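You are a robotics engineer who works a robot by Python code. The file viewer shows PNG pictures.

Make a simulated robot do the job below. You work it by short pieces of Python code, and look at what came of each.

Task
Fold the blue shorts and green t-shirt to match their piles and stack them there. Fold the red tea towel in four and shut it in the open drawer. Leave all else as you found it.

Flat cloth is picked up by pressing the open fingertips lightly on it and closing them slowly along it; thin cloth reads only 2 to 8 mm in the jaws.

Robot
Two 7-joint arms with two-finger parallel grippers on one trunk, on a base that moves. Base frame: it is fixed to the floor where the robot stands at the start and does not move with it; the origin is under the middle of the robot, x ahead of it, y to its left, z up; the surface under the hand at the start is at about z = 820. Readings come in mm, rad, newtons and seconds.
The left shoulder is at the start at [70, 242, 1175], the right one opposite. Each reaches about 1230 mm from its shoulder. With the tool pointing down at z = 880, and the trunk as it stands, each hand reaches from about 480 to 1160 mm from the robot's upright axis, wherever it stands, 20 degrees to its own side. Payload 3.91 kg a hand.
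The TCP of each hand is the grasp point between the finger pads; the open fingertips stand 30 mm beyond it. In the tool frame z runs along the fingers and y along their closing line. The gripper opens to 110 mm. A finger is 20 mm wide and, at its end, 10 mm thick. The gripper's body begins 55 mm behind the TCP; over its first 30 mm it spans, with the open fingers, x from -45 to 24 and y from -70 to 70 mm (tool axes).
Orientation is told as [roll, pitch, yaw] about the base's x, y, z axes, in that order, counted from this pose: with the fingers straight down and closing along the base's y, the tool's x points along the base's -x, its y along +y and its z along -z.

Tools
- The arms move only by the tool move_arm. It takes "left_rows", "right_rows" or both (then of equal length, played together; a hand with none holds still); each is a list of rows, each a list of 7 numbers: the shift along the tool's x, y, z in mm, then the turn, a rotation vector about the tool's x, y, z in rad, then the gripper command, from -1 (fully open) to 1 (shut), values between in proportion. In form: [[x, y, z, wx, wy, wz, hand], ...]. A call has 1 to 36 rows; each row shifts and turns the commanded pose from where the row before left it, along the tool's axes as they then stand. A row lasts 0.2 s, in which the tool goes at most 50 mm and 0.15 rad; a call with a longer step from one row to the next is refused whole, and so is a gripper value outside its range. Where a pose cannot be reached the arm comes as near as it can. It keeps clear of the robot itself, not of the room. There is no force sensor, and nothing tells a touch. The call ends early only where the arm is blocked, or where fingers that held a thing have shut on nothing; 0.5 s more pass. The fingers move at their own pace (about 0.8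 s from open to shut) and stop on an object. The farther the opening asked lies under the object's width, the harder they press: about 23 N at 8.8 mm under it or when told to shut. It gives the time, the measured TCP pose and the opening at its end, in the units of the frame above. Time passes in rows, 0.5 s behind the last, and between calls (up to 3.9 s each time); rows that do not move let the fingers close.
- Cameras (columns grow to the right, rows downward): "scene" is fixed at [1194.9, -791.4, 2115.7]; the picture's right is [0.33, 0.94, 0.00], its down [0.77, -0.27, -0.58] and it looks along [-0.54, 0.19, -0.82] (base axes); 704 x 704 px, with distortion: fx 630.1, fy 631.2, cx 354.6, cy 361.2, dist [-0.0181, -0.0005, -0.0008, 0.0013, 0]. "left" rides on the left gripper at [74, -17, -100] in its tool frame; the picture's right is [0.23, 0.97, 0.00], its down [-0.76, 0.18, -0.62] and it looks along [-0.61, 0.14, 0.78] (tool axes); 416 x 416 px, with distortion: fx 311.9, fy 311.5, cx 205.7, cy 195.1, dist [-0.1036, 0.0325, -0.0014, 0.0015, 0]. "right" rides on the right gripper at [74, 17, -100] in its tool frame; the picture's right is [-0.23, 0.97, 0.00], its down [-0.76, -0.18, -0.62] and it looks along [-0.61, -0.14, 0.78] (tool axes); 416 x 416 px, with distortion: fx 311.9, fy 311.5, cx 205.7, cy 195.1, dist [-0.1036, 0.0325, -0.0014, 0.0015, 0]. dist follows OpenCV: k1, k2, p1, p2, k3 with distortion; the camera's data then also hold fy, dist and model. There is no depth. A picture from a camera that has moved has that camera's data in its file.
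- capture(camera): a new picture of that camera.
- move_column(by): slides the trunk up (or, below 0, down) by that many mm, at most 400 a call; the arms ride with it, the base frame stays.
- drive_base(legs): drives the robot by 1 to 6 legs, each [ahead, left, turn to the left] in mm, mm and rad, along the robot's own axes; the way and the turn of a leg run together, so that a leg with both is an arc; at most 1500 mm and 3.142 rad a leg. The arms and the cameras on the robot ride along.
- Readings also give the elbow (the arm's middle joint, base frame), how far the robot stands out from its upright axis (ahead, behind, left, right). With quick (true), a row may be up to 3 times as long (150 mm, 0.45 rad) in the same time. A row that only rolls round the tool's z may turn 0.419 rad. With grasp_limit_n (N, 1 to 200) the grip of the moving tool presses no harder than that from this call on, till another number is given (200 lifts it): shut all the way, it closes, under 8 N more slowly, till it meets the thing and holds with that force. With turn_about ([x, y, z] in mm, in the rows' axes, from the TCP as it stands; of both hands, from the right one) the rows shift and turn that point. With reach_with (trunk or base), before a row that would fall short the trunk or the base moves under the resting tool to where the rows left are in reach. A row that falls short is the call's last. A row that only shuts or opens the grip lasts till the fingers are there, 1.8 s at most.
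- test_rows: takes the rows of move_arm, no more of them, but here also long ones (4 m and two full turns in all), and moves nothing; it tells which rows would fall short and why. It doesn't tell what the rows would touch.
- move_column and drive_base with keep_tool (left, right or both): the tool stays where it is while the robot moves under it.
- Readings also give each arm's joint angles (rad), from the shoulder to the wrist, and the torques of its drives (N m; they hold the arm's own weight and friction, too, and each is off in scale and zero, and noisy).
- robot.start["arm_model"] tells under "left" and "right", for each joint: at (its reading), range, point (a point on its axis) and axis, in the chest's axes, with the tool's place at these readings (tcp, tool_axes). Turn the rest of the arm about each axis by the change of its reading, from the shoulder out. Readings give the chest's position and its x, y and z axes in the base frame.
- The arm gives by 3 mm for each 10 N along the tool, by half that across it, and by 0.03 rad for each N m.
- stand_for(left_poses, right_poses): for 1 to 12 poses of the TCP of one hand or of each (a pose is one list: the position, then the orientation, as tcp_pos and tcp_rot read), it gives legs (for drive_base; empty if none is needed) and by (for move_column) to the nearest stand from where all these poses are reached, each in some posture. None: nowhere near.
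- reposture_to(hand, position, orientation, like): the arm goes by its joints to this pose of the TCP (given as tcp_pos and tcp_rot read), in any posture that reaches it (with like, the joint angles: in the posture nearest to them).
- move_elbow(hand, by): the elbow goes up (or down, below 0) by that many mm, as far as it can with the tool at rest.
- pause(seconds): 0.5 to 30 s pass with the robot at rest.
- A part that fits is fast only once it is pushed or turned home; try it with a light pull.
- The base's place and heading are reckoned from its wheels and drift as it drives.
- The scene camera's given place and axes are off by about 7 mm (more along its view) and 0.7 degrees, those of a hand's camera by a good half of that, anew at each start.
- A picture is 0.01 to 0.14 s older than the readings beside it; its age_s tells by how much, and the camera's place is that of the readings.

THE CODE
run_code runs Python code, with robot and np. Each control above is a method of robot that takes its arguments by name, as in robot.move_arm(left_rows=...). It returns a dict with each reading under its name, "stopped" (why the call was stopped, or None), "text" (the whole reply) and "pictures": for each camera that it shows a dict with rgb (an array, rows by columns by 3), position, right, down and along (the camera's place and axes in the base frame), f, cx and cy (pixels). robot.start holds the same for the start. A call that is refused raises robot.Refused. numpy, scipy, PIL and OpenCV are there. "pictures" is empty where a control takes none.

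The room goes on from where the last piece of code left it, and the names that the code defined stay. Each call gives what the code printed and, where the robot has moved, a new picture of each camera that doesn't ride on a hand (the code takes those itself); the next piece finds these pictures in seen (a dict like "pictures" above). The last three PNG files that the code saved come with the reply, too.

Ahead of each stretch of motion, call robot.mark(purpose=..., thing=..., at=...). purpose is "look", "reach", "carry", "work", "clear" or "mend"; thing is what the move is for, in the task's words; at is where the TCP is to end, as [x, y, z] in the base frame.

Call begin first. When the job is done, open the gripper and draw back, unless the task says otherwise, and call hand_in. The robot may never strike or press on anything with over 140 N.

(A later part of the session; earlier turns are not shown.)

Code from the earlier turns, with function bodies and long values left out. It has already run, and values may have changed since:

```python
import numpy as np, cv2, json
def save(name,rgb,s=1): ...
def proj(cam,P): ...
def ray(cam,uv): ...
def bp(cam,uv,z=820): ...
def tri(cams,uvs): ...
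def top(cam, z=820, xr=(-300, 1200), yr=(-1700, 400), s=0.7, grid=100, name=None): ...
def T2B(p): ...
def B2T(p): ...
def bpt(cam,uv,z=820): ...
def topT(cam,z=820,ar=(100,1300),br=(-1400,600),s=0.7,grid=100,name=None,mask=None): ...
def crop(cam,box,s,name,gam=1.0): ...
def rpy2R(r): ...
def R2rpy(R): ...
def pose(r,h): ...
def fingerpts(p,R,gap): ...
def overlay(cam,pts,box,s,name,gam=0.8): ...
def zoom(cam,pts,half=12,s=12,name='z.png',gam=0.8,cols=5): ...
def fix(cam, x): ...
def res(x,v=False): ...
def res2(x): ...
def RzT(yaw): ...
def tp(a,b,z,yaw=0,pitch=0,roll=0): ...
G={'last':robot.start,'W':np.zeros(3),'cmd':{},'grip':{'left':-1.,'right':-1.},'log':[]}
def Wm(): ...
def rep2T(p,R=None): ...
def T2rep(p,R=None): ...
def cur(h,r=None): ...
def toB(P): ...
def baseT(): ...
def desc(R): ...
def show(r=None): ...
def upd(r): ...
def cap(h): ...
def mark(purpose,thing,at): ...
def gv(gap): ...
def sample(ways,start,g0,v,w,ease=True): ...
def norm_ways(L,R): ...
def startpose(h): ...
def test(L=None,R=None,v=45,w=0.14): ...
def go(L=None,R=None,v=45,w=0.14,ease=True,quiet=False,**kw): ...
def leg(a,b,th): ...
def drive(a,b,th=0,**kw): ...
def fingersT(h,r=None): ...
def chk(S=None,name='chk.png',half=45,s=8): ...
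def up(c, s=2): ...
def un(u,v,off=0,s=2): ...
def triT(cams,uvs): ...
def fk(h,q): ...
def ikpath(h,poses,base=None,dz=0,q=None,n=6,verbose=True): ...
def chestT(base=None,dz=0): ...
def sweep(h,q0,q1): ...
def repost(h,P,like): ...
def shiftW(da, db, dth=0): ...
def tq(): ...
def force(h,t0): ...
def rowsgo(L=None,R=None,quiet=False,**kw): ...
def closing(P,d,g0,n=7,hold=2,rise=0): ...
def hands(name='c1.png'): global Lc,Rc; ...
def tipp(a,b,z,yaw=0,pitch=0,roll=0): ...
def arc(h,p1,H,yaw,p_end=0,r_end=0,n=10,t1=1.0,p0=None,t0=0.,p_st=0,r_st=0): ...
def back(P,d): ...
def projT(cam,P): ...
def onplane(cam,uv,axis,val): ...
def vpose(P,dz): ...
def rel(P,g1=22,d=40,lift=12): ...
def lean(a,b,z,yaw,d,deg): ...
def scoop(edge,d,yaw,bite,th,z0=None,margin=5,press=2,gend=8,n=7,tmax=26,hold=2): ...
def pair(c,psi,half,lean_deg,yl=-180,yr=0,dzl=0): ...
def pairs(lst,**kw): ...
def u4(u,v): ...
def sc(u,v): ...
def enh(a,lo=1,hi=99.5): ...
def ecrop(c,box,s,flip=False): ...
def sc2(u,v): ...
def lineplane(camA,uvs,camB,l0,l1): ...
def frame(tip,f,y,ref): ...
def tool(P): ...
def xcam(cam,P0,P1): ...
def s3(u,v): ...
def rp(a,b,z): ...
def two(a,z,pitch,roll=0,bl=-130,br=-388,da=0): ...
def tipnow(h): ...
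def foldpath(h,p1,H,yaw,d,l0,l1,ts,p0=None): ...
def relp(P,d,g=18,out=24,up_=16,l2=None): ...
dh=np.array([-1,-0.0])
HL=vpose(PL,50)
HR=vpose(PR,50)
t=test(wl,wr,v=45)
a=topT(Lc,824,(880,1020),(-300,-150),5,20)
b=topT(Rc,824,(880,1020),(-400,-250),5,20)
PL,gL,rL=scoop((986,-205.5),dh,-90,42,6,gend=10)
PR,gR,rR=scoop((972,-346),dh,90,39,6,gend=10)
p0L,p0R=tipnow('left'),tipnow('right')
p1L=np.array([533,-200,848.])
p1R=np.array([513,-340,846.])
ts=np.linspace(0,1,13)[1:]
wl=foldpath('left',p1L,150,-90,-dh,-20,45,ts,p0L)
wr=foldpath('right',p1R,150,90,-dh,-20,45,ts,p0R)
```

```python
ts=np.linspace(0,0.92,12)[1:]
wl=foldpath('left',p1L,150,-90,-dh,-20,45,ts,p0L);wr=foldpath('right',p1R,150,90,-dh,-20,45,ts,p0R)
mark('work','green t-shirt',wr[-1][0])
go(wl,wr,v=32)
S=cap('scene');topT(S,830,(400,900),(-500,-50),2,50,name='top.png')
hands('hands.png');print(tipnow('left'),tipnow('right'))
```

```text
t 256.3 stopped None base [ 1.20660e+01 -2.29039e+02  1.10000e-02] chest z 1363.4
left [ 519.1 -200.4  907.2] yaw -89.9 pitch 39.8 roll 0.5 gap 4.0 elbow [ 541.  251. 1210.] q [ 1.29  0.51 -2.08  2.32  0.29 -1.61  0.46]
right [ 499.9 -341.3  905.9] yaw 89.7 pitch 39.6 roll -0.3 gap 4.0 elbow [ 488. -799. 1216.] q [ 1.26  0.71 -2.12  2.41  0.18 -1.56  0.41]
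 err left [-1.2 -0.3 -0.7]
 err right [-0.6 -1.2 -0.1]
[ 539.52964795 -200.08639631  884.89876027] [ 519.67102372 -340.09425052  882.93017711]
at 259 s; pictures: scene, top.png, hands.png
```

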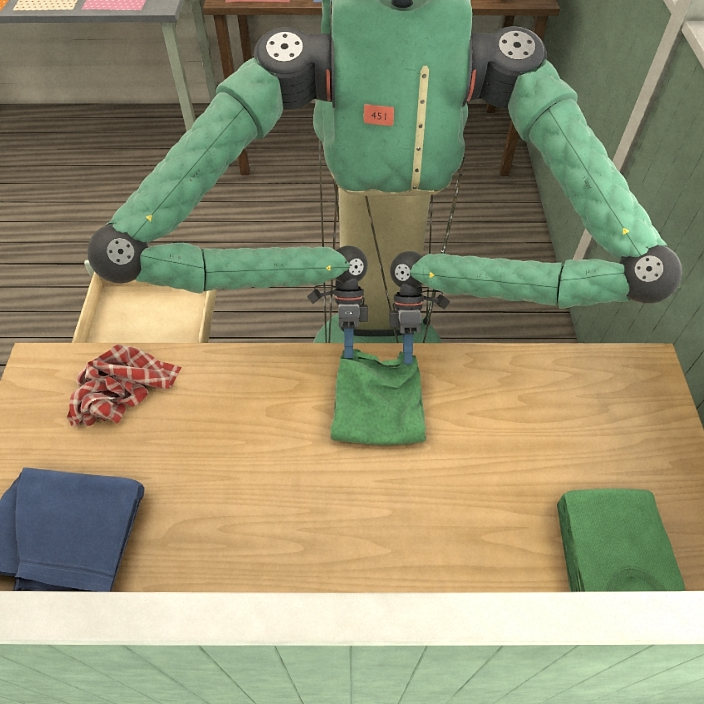

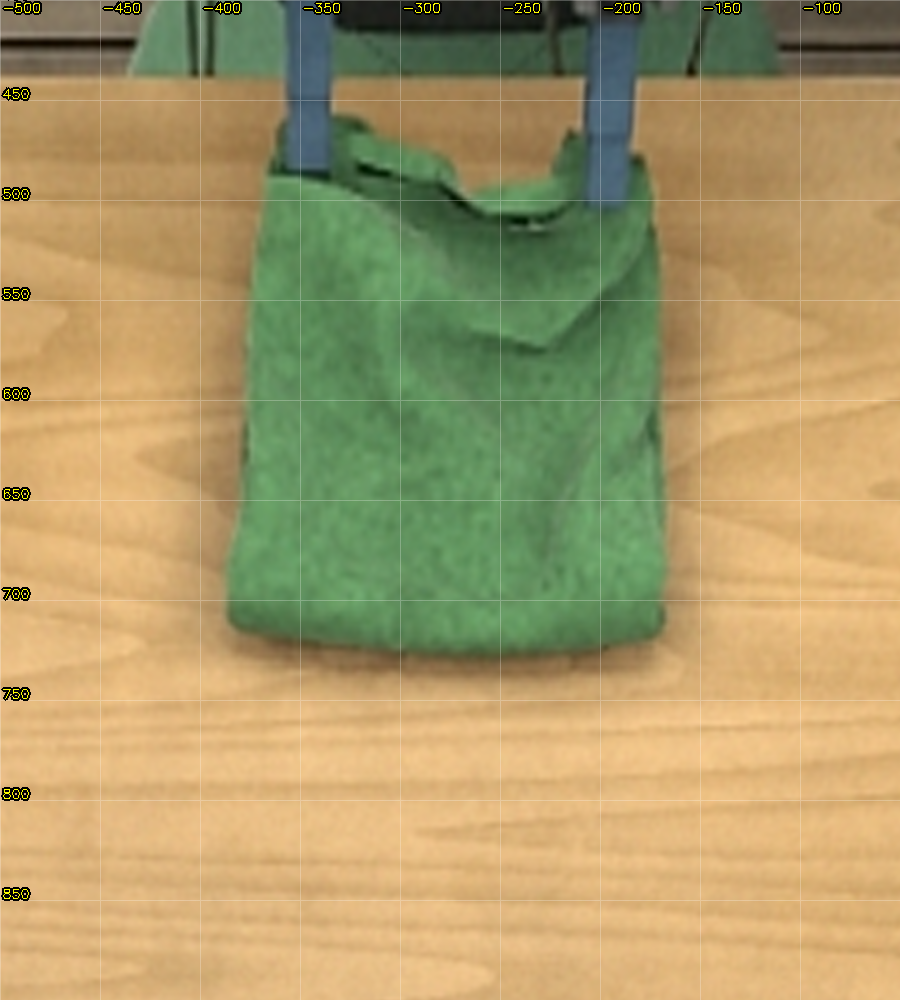

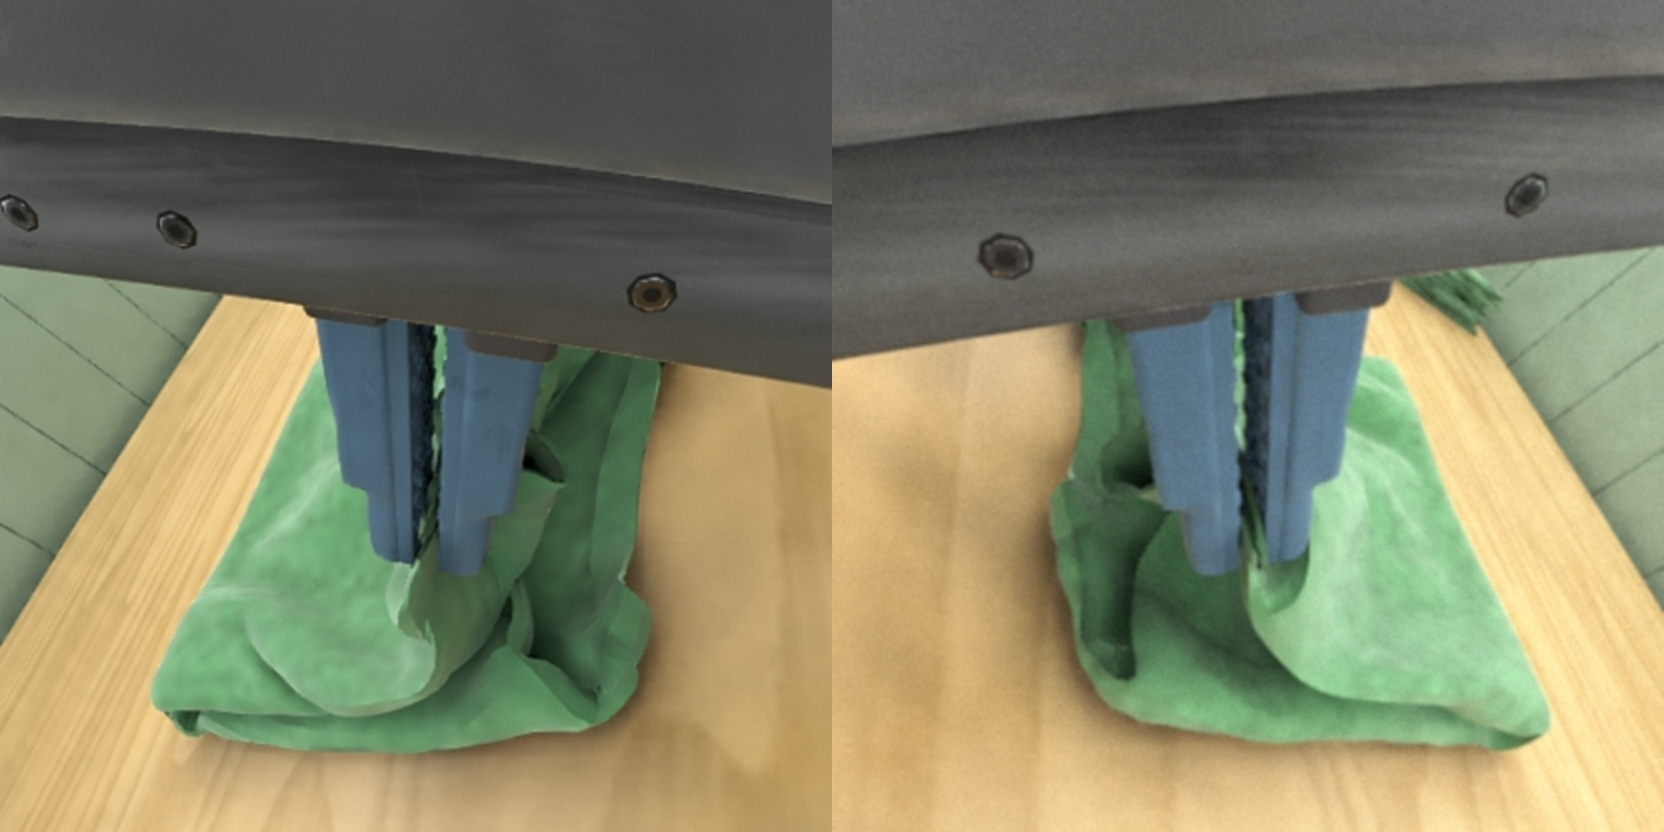

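```python
a=topT(Lc,826,(440,760),(-300,-120),3,20)
b=topT(Rc,826,(440,760),(-430,-250),3,20)
save('e.png',np.hstack([b,a]))
```

```text
at 259 s; pictures: e.png
```

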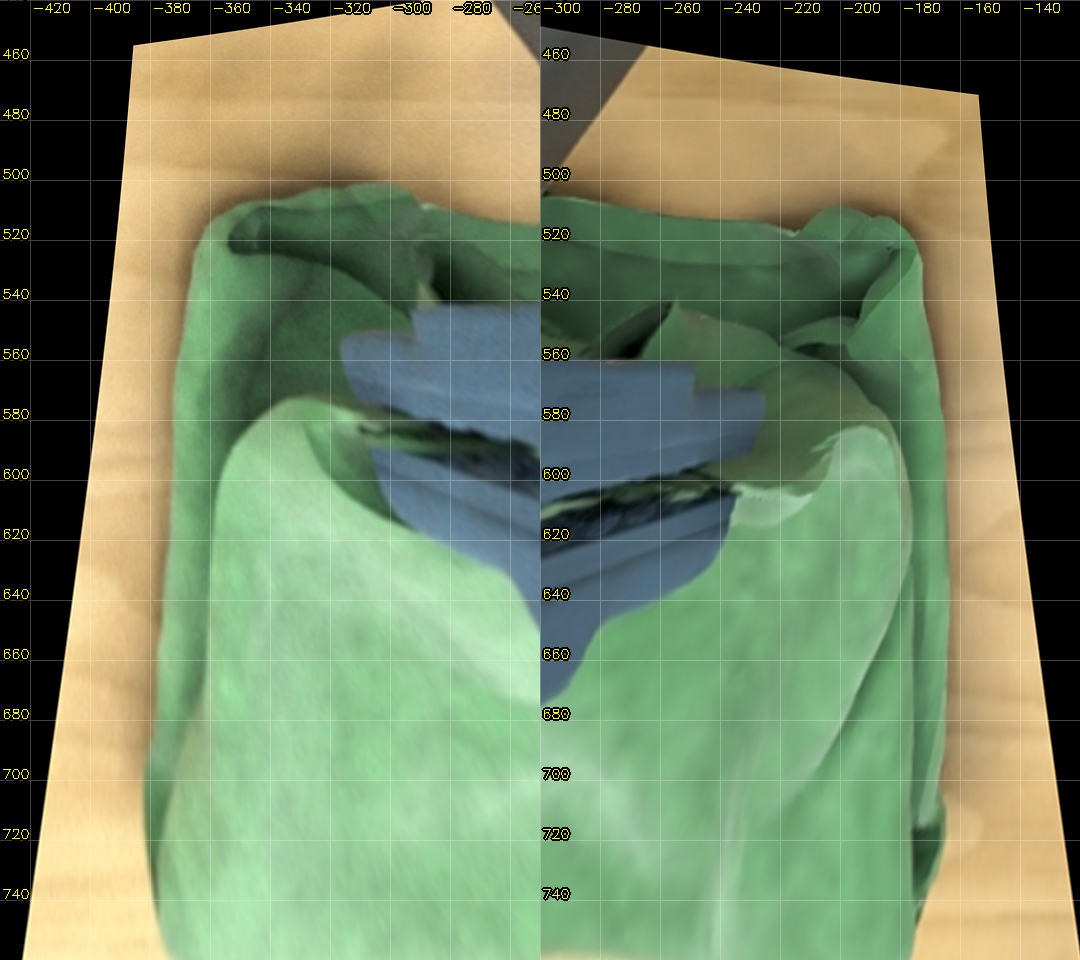

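```python
EL=lean(533,-200,848,-90,-dh,47);ER=lean(516,-341,846,90,-dh,47)
go([EL],[ER],v=14,quiet=True)
rl=relp(EL,-dh,out=28,up_=18);rr=relp(ER,-dh,out=28,up_=18)
rl.append(((rl[-1][0][0]+[-4,0,45],rl[-1][0][1]),rl[-1][1]));rr.append(((rr[-1][0][0]+[-4,0,45],rr[-1][0][1]),rr[-1][1]))
print(test(rl,rr,v=[1,12,25])[:300])
mark('clear','green t-shirt',rr[-1][0][0])
go(rl,rr,v=[1,12,25])
S=cap('scene');topT(S,835,(400,900),(-500,-50),2,50,name='top.png')
hands('hands.png')
```

```text
8 rows: every row is in reach
every row is in reach
t 267.8 stopped None base [ 1.20660e+01 -2.29039e+02  1.10000e-02] chest z 1363.1
left [ 478.2 -200.8  931.1] yaw -89.7 pitch 46.8 roll 0.4 gap 21.0 elbow [ 544.  233. 1195.] q [ 1.26  0.47 -2.12  2.4   0.15 -1.78  0.52]
right [ 461.1 -341.1  929.2] yaw 89.7 pitch 46.6 roll -0.1 gap 21.0 elbow [ 488. -791. 1197.] q [ 1.23  0.69 -2.16  2.5   0.   -1.72  0.45]
 err left [-0.9 -0.8 -0.4]
 err right [-1.  -0.1 -0.3]
at 268 s; pictures: scene, top.png, hands.png
```

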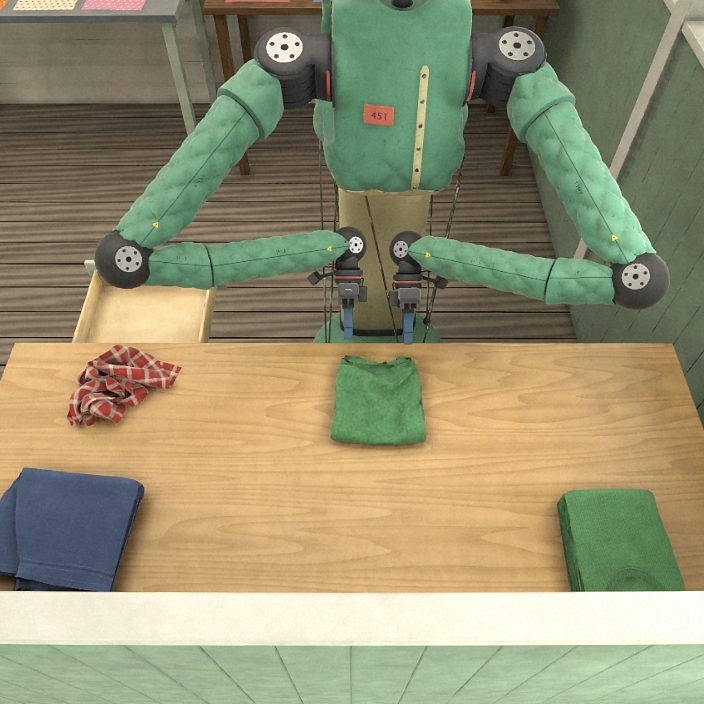

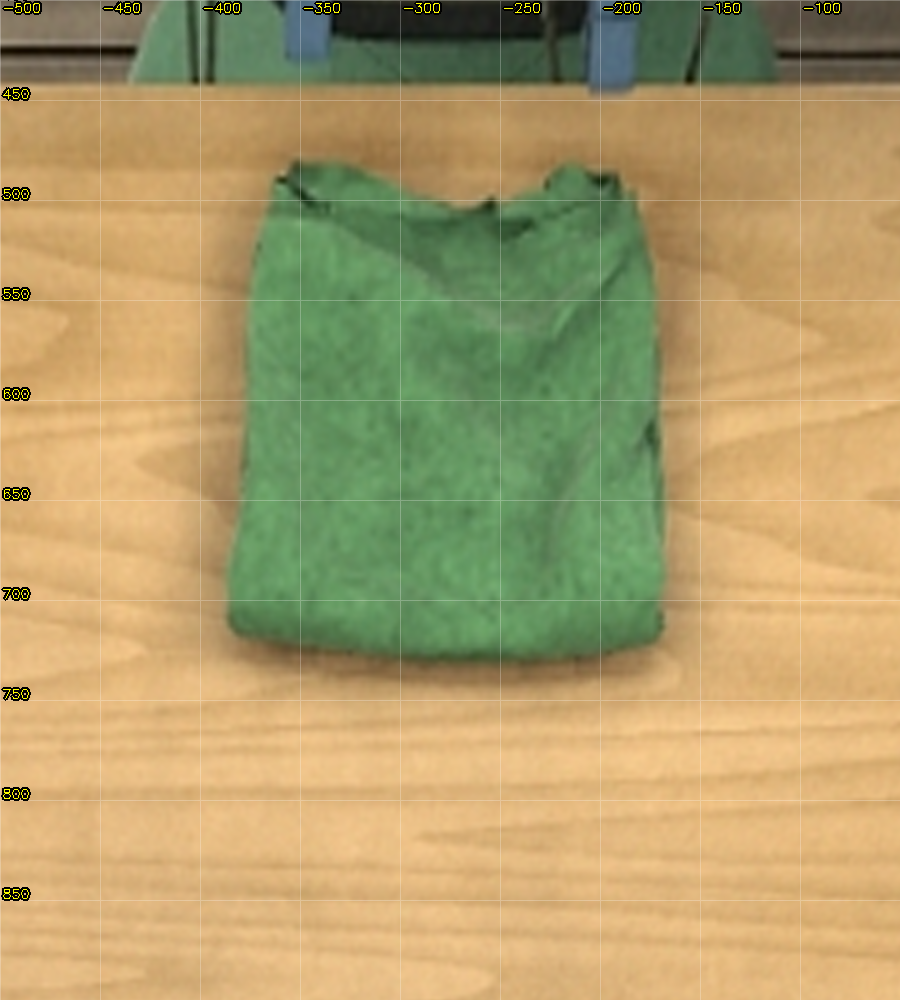

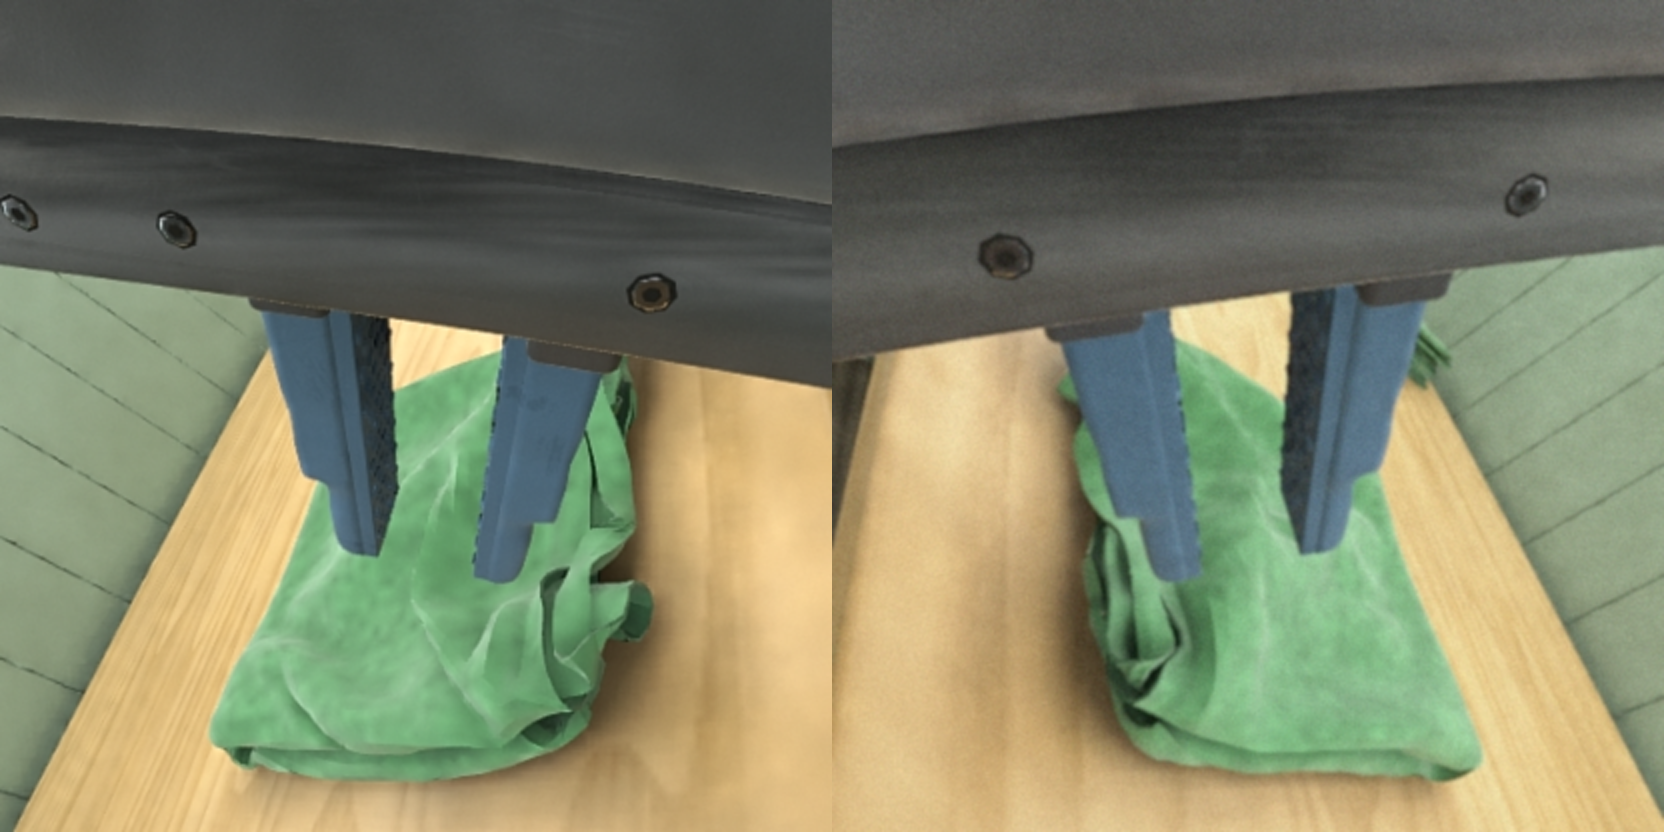

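```python
PL,gL,rL=scoop((727,-197),dh,-90,42,9.5,gend=13,margin=8)
PR,gR,rR=scoop((723,-353),dh,90,42,9.5,gend=13,margin=8)
HL=vpose(PL,45);HR=vpose(PR,45)
wl=[(tipp(620,-198,912,-90,18,0),gL),(HL,gL)]
wr=[(tipp(610,-348,912,90,18,0),gR),(HR,gR)]
t=test(wl,wr,v=45);print(t[:300])
if 'short' not in t:
    mark('reach','green t-shirt',HL[0])
    go(wl,wr,v=45)
    hands('hands.png')
    a=topT(Lc,828,(640,780),(-280,-130),5,20)
    b=topT(Rc,828,(640,780),(-420,-270),5,20)
    save('e.png',np.hstack([b,a]))
```

```text
9 rows: every row is in reach
every row is in reach
t 270.9 stopped None base [ 1.21610e+01 -2.29006e+02  1.10000e-02] chest z 1363.8
left [ 713.3 -197.7  897.9] yaw -89.8 pitch -9.7 roll 0.1 gap 50.0 elbow [ 558.  242. 1257.] q [ 1.37  0.5  -1.82  1.71  1.49 -1.31 -0.35]
right [ 710.  -355.1  897.4] yaw 90.0 pitch -9.9 roll -0.1 gap 50.0 elbow [ 530. -768. 1290.] q [ 1.43  0.65 -1.91  1.78  1.52 -1.25 -0.43]
 err left [-1.4 -0.7 -0. ]
 err right [-0.7 -2.1 -0.5]
at 271 s; pictures: scene, hands.png, e.png
```

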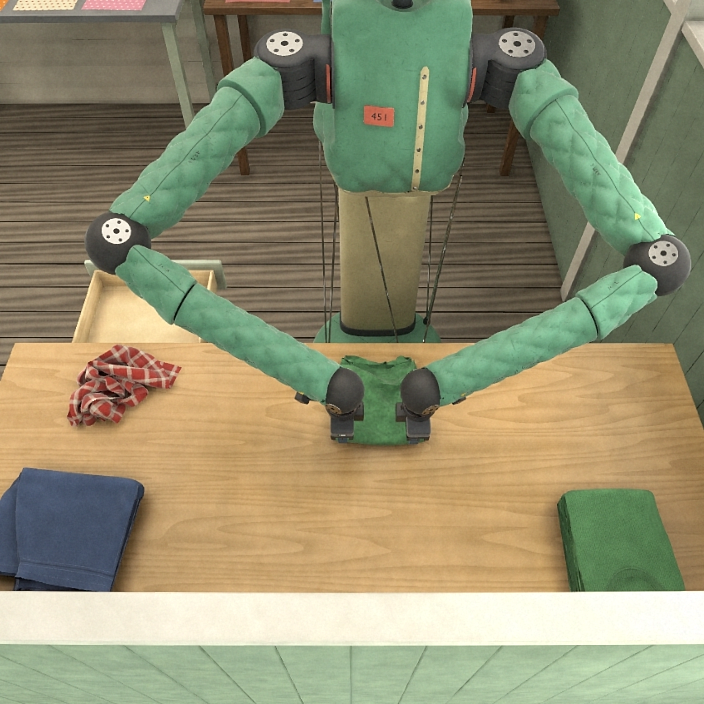

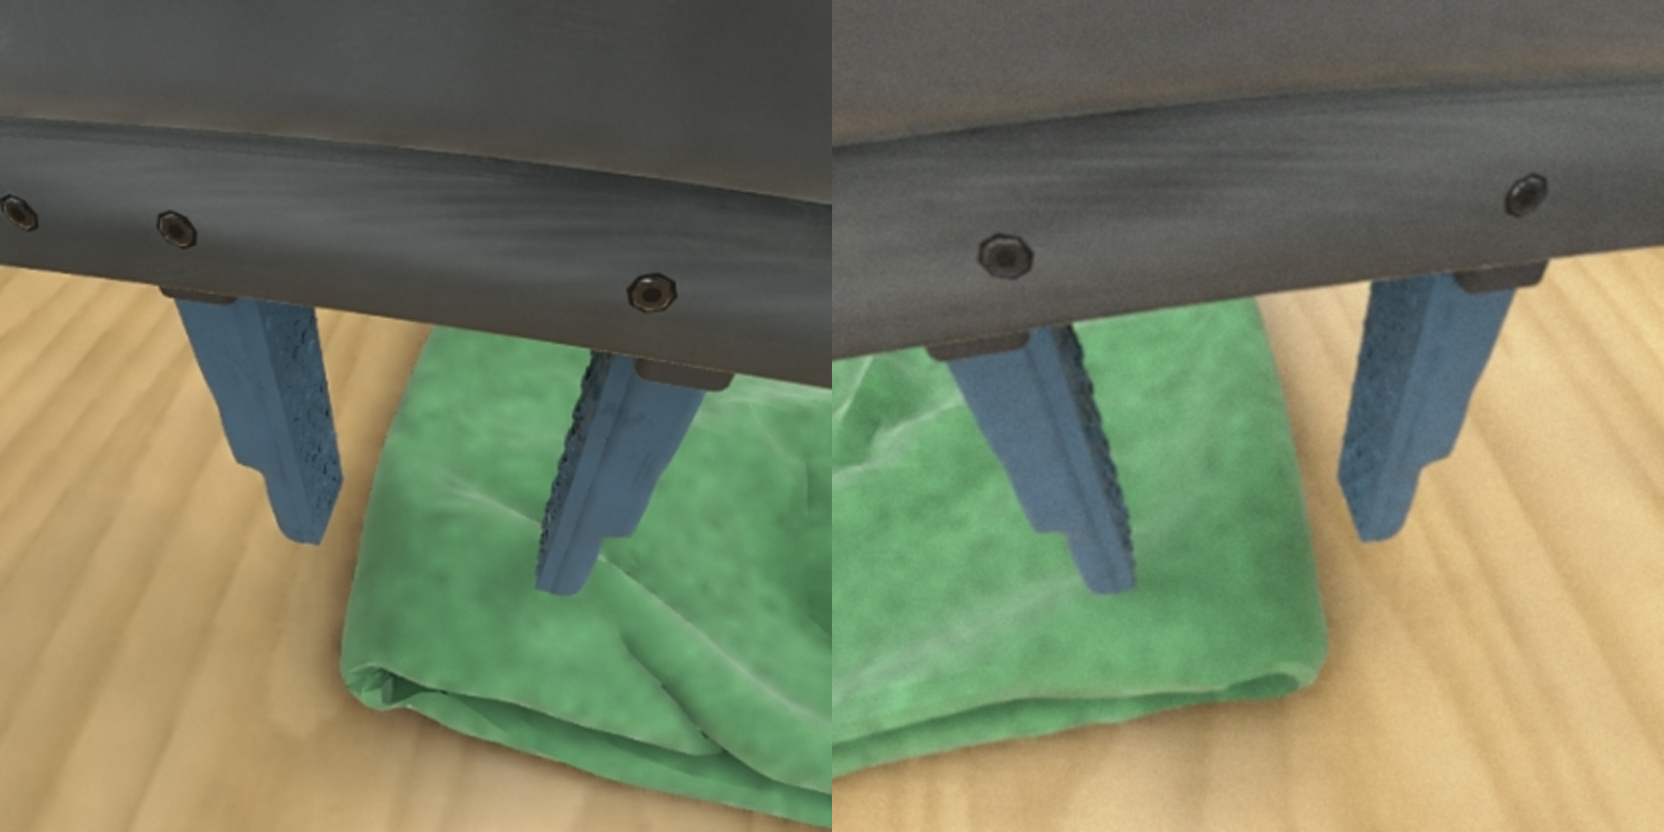

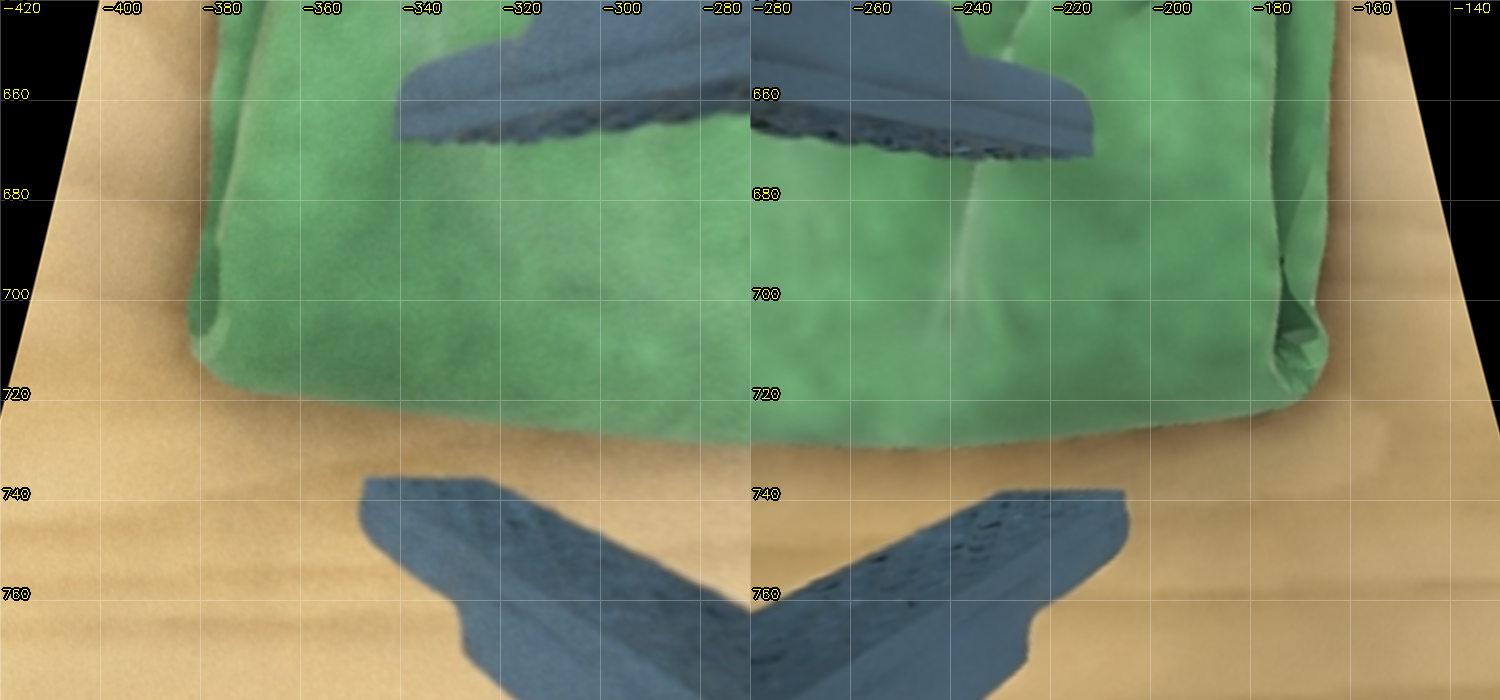

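```python
PL,gL,rL=scoop((727,-196.5),dh,-90,40,9.5,gend=13,margin=8)
PR,gR,rR=scoop((721,-353),dh,90,40,9.5,gend=13,margin=8)
mark('reach','green t-shirt',PL[0])
go([(vpose(PL,16),gL),PL],[(vpose(PR,16),gR),PR],v=[22,8],quiet=True)
rowsgo(rL,rR)
hands('hands.png');print(tipnow('left'),tipnow('right'))
```

```text
t 274.3 stopped None base [ 1.20660e+01 -2.29039e+02  1.10000e-02] chest z 1364.3
left [ 706.  -196.9  853.6] yaw -89.9 pitch -26.0 roll -0.1 gap 9.5 elbow [ 558.  215. 1214.] q [ 1.28  0.44 -1.8   1.53  1.72 -1.42 -0.52]
right [ 701.4 -354.7  853.6] yaw 89.8 pitch -26.1 roll 0.3 gap 9.0 elbow [ 539. -740. 1249.] q [ 1.35  0.59 -1.89  1.61  1.75 -1.36 -0.6 ]
[ 692.8421613  -196.5         824.65058755] [ 686.8421613  -353.          824.65058755]
at 276 s; pictures: scene, hands.png
```

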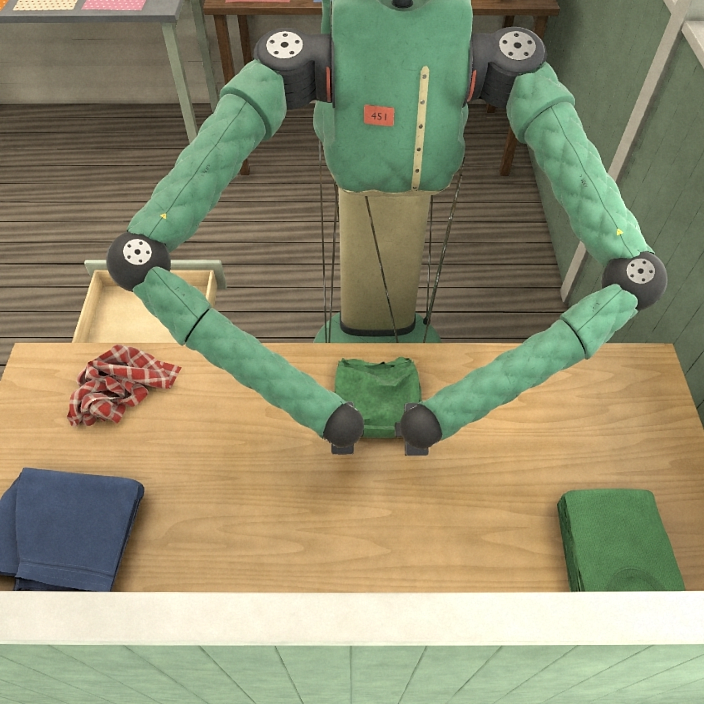

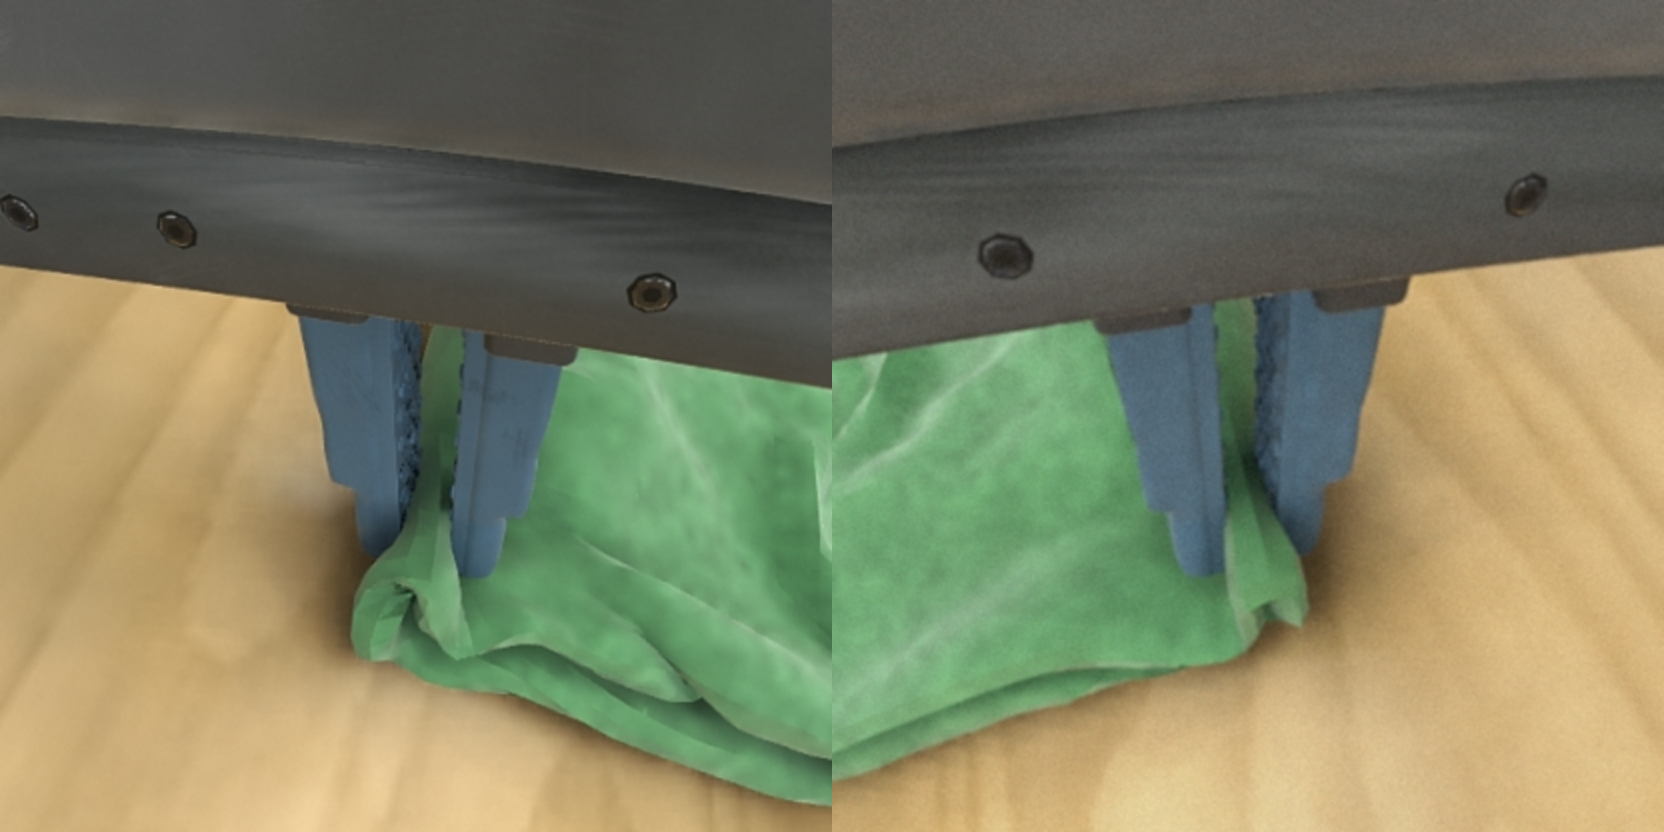

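```python
def two(a,b,z,ln,da=3,half=78):
    return lean(a+da,b+half,z,-90,(1,0),ln),lean(a-da,b-half,z,90,(1,0),ln)
def twos(l,**k):
    o=[two(*x,**k) for x in l];return [x[0] for x in o],[x[1] for x in o]
print(G['last']['text'])
seq=[(760,-60,1130,15),(950,207,1130,35),(1060,207,1110,40),(1030,207,1040,42),(950,207,960,45),(890,207,895,47),(860,207,950,47)]
wl,wr=twos(seq)
for base in [(60,-60,0),(60,-20,0),(12,-229,0.3)]:
    print(base)
    ikpath('left',wl,base=base);ikpath('right',wr,base=base)
```

```text
clock: 274.3
left_tcp_pos: [597.2, -427.5, 853.6]
left_tcp_rot: [-0.454, 0.0, -1.911]
left_finger_gap: 9.5
left_joint angles: [1.283, 0.442, -1.796, 1.529, 1.717, -1.421, -0.517]
left_joint torques: [53.71, 3.57, 15.47, 4.36, 0.44, 0.4, 0.58]
left_elbow: [596.0, 10.0, 1214.0]
right_tcp_pos: [540.0, -574.6, 853.6]
right_tcp_rot: [0.456, -0.004, 1.225]
right_finger_gap: 9.0
right_joint angles: [1.346, 0.59, -1.892, 1.606, 1.754, -1.365, -0.595]
right_joint torques: [42.19, 3.61, 12.12, 4.17, 0.21, -0.11, -0.72]
right_elbow: [258.0, -883.0, 1249.0]
left joints allow a turn about the tool's z of: [2.443, -3.84]
right joints allow a turn about the tool's z of: [3.84, -2.269]
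trunk travel left (down, up): [-809.0, 131.0]
robot x, y, heading: [-67.3, -225.0, -0.331]
stands out: [850.0, 270.0, 530.0, 610.0]
chest position: [-56.2, -231.0, 1364.3]
chest axes: [[0.9446, -0.3282, -0.0103], [0.3282, 0.9446, 0.0007], [0.0095, -0.004, 0.9999]]
(60, -60, 0)
left [ 755.   18. 1159.] err 0.0 0.00 q [ 1.67  0.69 -1.73  2.07  1.33 -1.41 -0.15] elb [ 576.  498. 1400.] sw 596
left [ 936.  285. 1155.] err 0.0 0.00 q [ 1.64  1.   -1.76  1.81  1.07 -1.05 -0.59] elb [ 460.  618. 1377.] sw 702
left [1044.  285. 1133.] err 0.2 0.00 q [ 1.59  0.86 -1.75  1.54  1.04 -0.9  -0.65] elb [ 517.  569. 1362.] sw 798
left [1013.  285. 1062.] err 0.2 0.00 q [ 1.51  0.89 -1.78  1.61  0.87 -0.84 -0.51] elb [ 503.  581. 1330.] sw 775
left [932. 285. 981.] err 0.0 0.00 q [ 1.38  0.98 -1.79  1.77  0.57 -0.83 -0.28] elb [ 460.  612. 1290.] sw 715
left [871. 285. 915.] err 0.2 0.00 q [ 1.25  1.02 -1.78  1.85  0.33 -0.83 -0.12] elb [ 431.  625. 1255.] sw 685
left [841. 285. 970.] err 0.1 0.00 q [ 1.31  1.09 -1.78  1.98  0.39 -0.89 -0.15] elb [ 406.  646. 1281.] sw 634
right [ 749. -138. 1159.] err 0.0 0.00 q [ 1.73  0.68 -1.8   2.08  1.35 -1.35 -0.14] elb [ 570. -614. 1429.] sw 591
right [ 930.  129. 1155.] err 0.0 0.00 q [ 1.68  0.13 -1.81  1.5   1.07 -1.26 -0.07] elb [ 671. -337. 1414.] sw 813
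right [1038.  129. 1133.] err 0.0 0.00 q [ 1.63  0.06 -1.83  1.21  1.01 -1.12 -0.2 ] elb [ 674. -296. 1385.] sw 897
right [1007.  129. 1062.] err 0.1 0.00 q [ 1.57  0.07 -1.89  1.29  0.88 -1.1  -0.06] elb [ 675. -303. 1352.] sw 877
right [926. 129. 981.] err 0.0 0.00 q [ 1.5   0.09 -1.96  1.46  0.68 -1.16  0.18] elb [ 672. -315. 1314.] sw 825
right [865. 129. 915.] err 0.2 0.00 q [ 1.43  0.08 -2.02  1.54  0.54 -1.22  0.32] elb [ 667. -313. 1274.] sw 799
right [835. 129. 970.] err 0.1 0.00 q [ 1.49  0.11 -1.99  1.66  0.58 -1.31  0.33] elb [ 671. -326. 1307.] sw 756
(60, -20, 0)
left [ 755.   18. 1159.] err 0.0 0.00 q [ 1.67  0.61 -1.73  2.04  1.33 -1.41 -0.11] elb [ 598.  503. 1403.] sw 608
left [ 936.  285. 1155.] err 0.0 0.00 q [ 1.65  0.94 -1.77  1.82  1.05 -1.07 -0.52] elb [ 482.  641. 1381.] sw 697
left [1044.  285. 1133.] err 0.2 0.00 q [ 1.6   0.81 -1.76  1.55  1.01 -0.93 -0.59] elb [ 534.  591. 1365.] sw 794
left [1013.  285. 1062.] err 0.2 0.00 q [ 1.51  0.84 -1.79  1.62  0.84 -0.87 -0.45] elb [ 521.  603. 1332.] sw 771
left [932. 285. 981.] err 0.0 0.00 q [ 1.39  0.92 -1.8   1.79  0.55 -0.87 -0.23] elb [ 483.  633. 1289.] sw 711
left [871. 285. 915.] err 0.2 0.00 q [ 1.27  0.96 -1.81  1.87  0.32 -0.88 -0.07] elb [ 455.  647. 1252.] sw 680
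left [841. 285. 970.] err 0.1 0.00 q [ 1.32  1.03 -1.8   1.99  0.37 -0.95 -0.1 ] elb [ 434.  668. 1278.] sw 629
right [ 749. -138. 1159.] err 0.0 0.00 q [ 1.74  0.76 -1.81  2.1   1.35 -1.34 -0.19] elb [ 545. -607. 1426.] sw 581
right [ 930.  129. 1155.] err 0.0 0.00 q [ 1.68  0.2  -1.81  1.56  1.05 -1.26 -0.07] elb [ 667. -336. 1413.] sw 792
right [1038.  129. 1133.] err 0.0 0.00 q [ 1.63  0.13 -1.83  1.28  0.99 -1.12 -0.2 ] elb [ 673. -296. 1385.] sw 879
right [1007.  129. 1062.] err 0.1 0.00 q [ 1.57  0.14 -1.88  1.35  0.86 -1.1  -0.06] elb [ 673. -302. 1352.] sw 858
right [926. 129. 981.] err 0.0 0.00 q [ 1.5   0.16 -1.95  1.52  0.65 -1.16  0.17] elb [ 669. -315. 1311.] sw 805
right [865. 129. 915.] err 0.2 0.00 q [ 1.42  0.16 -2.01  1.6   0.5  -1.23  0.31] elb [ 663. -314. 1269.] sw 778
right [835. 129. 970.] err 0.1 0.00 q [ 1.48  0.19 -1.98  1.72  0.55 -1.31  0.31] elb [ 667. -328. 1302.] sw 734
(12, -229, 0.3)
left [ 755.   18. 1159.] err 0.0 0.00 q [ 1.64  0.55 -1.69  1.83  1.38 -1.33 -0.56] elb [ 396.  408. 1389.] sw 696
left [ 936.  285. 1155.] err 0.0 0.00 q [ 1.56  0.65 -1.65  1.35  1.29 -0.93 -1.06] elb [ 355.  446. 1352.] sw 858
left [1044.  285. 1133.] err 0.0 0.00 q [ 1.5   0.45 -1.61  0.99  1.34 -0.81 -1.23] elb [ 430.  368. 1325.] sw 951
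left [1013.  285. 1062.] err 0.2 0.00 q [ 1.44  0.52 -1.65  1.1   1.22 -0.7  -1.11] elb [ 405.  392. 1294.] sw 926
left [932. 285. 981.] err 0.0 0.00 q [ 1.34  0.65 -1.68  1.33  0.94 -0.61 -0.85] elb [ 343.  441. 1257.] sw 864
left [871. 285. 915.] err 0.2 0.00 q [ 1.23  0.73 -1.65  1.44  0.69 -0.57 -0.67] elb [ 296.  463. 1216.] sw 830
left [841. 285. 970.] err 0.1 0.00 q [ 1.28  0.81 -1.64  1.58  0.71 -0.65 -0.67] elb [ 268.  489. 1244.] sw 784
right [ 749. -138. 1159.] err 0.0 0.00 q [ 1.75  0.72 -1.83  2.    1.37 -1.39  0.03] elb [ 655. -628. 1433.] sw 624
right [ 930.  129. 1155.] err 0.0 0.00 q [ 1.68  0.18 -1.85  1.28  1.12 -1.27 -0.04] elb [ 684. -341. 1413.] sw 878
right [1038.  129. 1133.] err 0.0 0.00 q [ 1.62  0.1  -1.87  0.97  1.08 -1.12 -0.2 ] elb [ 676. -299. 1380.] sw 954
right [1007.  129. 1062.] err 0.1 0.00 q [ 1.57  0.11 -1.93  1.06  0.97 -1.1  -0.05] elb [ 678. -305. 1351.] sw 936
right [926. 129. 981.] err 0.0 0.00 q [ 1.52  0.13 -2.    1.24  0.8  -1.15  0.21] elb [ 678. -313. 1321.] sw 889
right [865. 129. 915.] err 0.1 0.00 q [ 1.46  0.11 -2.05  1.32  0.68 -1.21  0.36] elb [ 673. -306. 1287.] sw 867
right [835. 129. 970.] err 0.1 0.00 q [ 1.53  0.14 -2.02  1.45  0.72 -1.29  0.38] elb [ 680. -319. 1324.] sw 828
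at 276 s; pictures: none, as the robot has not moved
```

```python
for base in [(12,-229,0.38),(30,-229,0.42)]:
    print(base)
    ikpath('left',wl[1:],base=base);ikpath('right',wr[1:],base=base)
up_seq=[(680,-275,880,-20),(660,-275,970,-8),(660,-275,1060,5),(690,-275,1135,15)]
ul,ur=twos(up_seq)
t=test(ul,ur,v=30);print(t[:200])
if 'short' not in t:
    mark('carry','green t-shirt',ul[-1][0])
    go(ul,ur,v=30)
    S=cap('scene');crop(S,(290,250,470,430),5,'crop.png')
    hands('hands.png')
```

```text
(12, -229, 0.38)
left [ 936.  285. 1155.] err 0.0 0.00 q [ 1.55  0.54 -1.63  1.29  1.3  -0.94 -1.1 ] elb [ 350.  432. 1347.] sw 877
left [1044.  285. 1133.] err 0.0 0.00 q [ 1.49  0.32 -1.59  0.89  1.36 -0.81 -1.3 ] elb [ 426.  345. 1319.] sw 970
left [1013.  285. 1062.] err 0.2 0.00 q [ 1.43  0.39 -1.63  1.01  1.25 -0.71 -1.18] elb [ 400.  373. 1287.] sw 946
left [932. 285. 981.] err 0.0 0.00 q [ 1.34  0.54 -1.67  1.26  0.97 -0.61 -0.91] elb [ 337.  427. 1250.] sw 883
left [871. 285. 915.] err 0.2 0.00 q [ 1.24  0.62 -1.65  1.39  0.73 -0.57 -0.74] elb [ 289.  451. 1208.] sw 848
left [841. 285. 970.] err 0.1 0.00 q [ 1.28  0.7  -1.64  1.53  0.75 -0.64 -0.72] elb [ 260.  478. 1235.] sw 802
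right [ 930.  129. 1155.] err 0.0 0.00 q [ 1.71  0.29 -1.89  1.35  1.13 -1.27  0.  ] elb [ 701. -343. 1426.] sw 858
right [1038.  129. 1133.] err 0.0 0.00 q [ 1.65  0.22 -1.91  1.06  1.08 -1.13 -0.14] elb [ 697. -306. 1393.] sw 934
right [1007.  129. 1062.] err 0.1 0.00 q [ 1.6   0.22 -1.96  1.14  0.97 -1.11  0.01] elb [ 698. -309. 1365.] sw 916
right [926. 129. 981.] err 0.0 0.00 q [ 1.54  0.23 -2.03  1.31  0.8  -1.17  0.26] elb [ 698. -312. 1334.] sw 870
right [865. 129. 915.] err 0.1 0.00 q [ 1.48  0.2  -2.07  1.38  0.68 -1.22  0.41] elb [ 692. -301. 1299.] sw 849
right [835. 129. 970.] err 0.1 0.00 q [ 1.55  0.23 -2.05  1.51  0.72 -1.3   0.42] elb [ 698. -313. 1335.] sw 810
(30, -229, 0.42)
left [ 936.  285. 1155.] err 0.0 0.00 q [ 1.55  0.51 -1.63  1.31  1.3  -0.94 -1.09] elb [ 351.  436. 1347.] sw 870
left [1044.  285. 1133.] err 0.0 0.00 q [ 1.49  0.3  -1.59  0.93  1.34 -0.81 -1.28] elb [ 427.  353. 1320.] sw 963
left [1013.  285. 1062.] err 0.2 0.00 q [ 1.43  0.37 -1.63  1.04  1.23 -0.71 -1.16] elb [ 401.  379. 1286.] sw 939
left [932. 285. 981.] err 0.0 0.00 q [ 1.34  0.52 -1.67  1.29  0.96 -0.62 -0.9 ] elb [ 337.  431. 1248.] sw 877
left [871. 285. 915.] err 0.2 0.00 q [ 1.23  0.6  -1.65  1.41  0.72 -0.58 -0.74] elb [ 289.  454. 1205.] sw 841
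left [841. 285. 970.] err 0.1 0.00 q [ 1.28  0.68 -1.64  1.55  0.74 -0.65 -0.72] elb [ 261.  481. 1232.] sw 796
right [ 930.  129. 1155.] err 0.0 0.00 q [ 1.72  0.35 -1.9   1.43  1.12 -1.29  0.05] elb [ 728. -348. 1430.] sw 834
right [1038.  129. 1133.] err 0.0 0.00 q [ 1.66  0.29 -1.92  1.16  1.06 -1.16 -0.08] elb [ 726. -317. 1401.] sw 910
right [1007.  129. 1062.] err 0.1 0.00 q [ 1.61  0.29 -1.97  1.23  0.95 -1.14  0.06] elb [ 727. -317. 1371.] sw 892
right [926. 129. 981.] err 0.0 0.00 q [ 1.55  0.28 -2.03  1.39  0.78 -1.2   0.3 ] elb [ 726. -315. 1338.] sw 848
right [865. 129. 915.] err 0.1 0.00 q [ 1.48  0.26 -2.08  1.45  0.67 -1.26  0.45] elb [ 720. -301. 1301.] sw 828
right [835. 129. 970.] err 0.1 0.00 q [ 1.55  0.28 -2.05  1.57  0.71 -1.34  0.46] elb [ 725. -312. 1336.] sw 789
12 rows: every row is in reach
every row is in reach
t 281.9 stopped None base [ 1.20660e+01 -2.29039e+02  1.10000e-02] chest z 1362.2
left [ 682.9 -197.6 1163.4] yaw -90.0 pitch 15.0 roll 0.2 gap 8.5 elbow [ 540.  293. 1410.] q [ 1.68  0.6  -1.72  2.1   1.34 -1.44 -0.05]
right [ 678.2 -354.5 1163.7] yaw 89.9 pitch 14.6 roll 0.1 gap 7.8 elbow [ 484. -831. 1430.] q [ 1.76  0.8  -1.8   2.18  1.36 -1.37 -0.15]
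 err left [-2.3 -0.6 -0.6]
 err right [-1.  -1.5 -0.3]
at 283 s; pictures: scene, crop.png, hands.png
```

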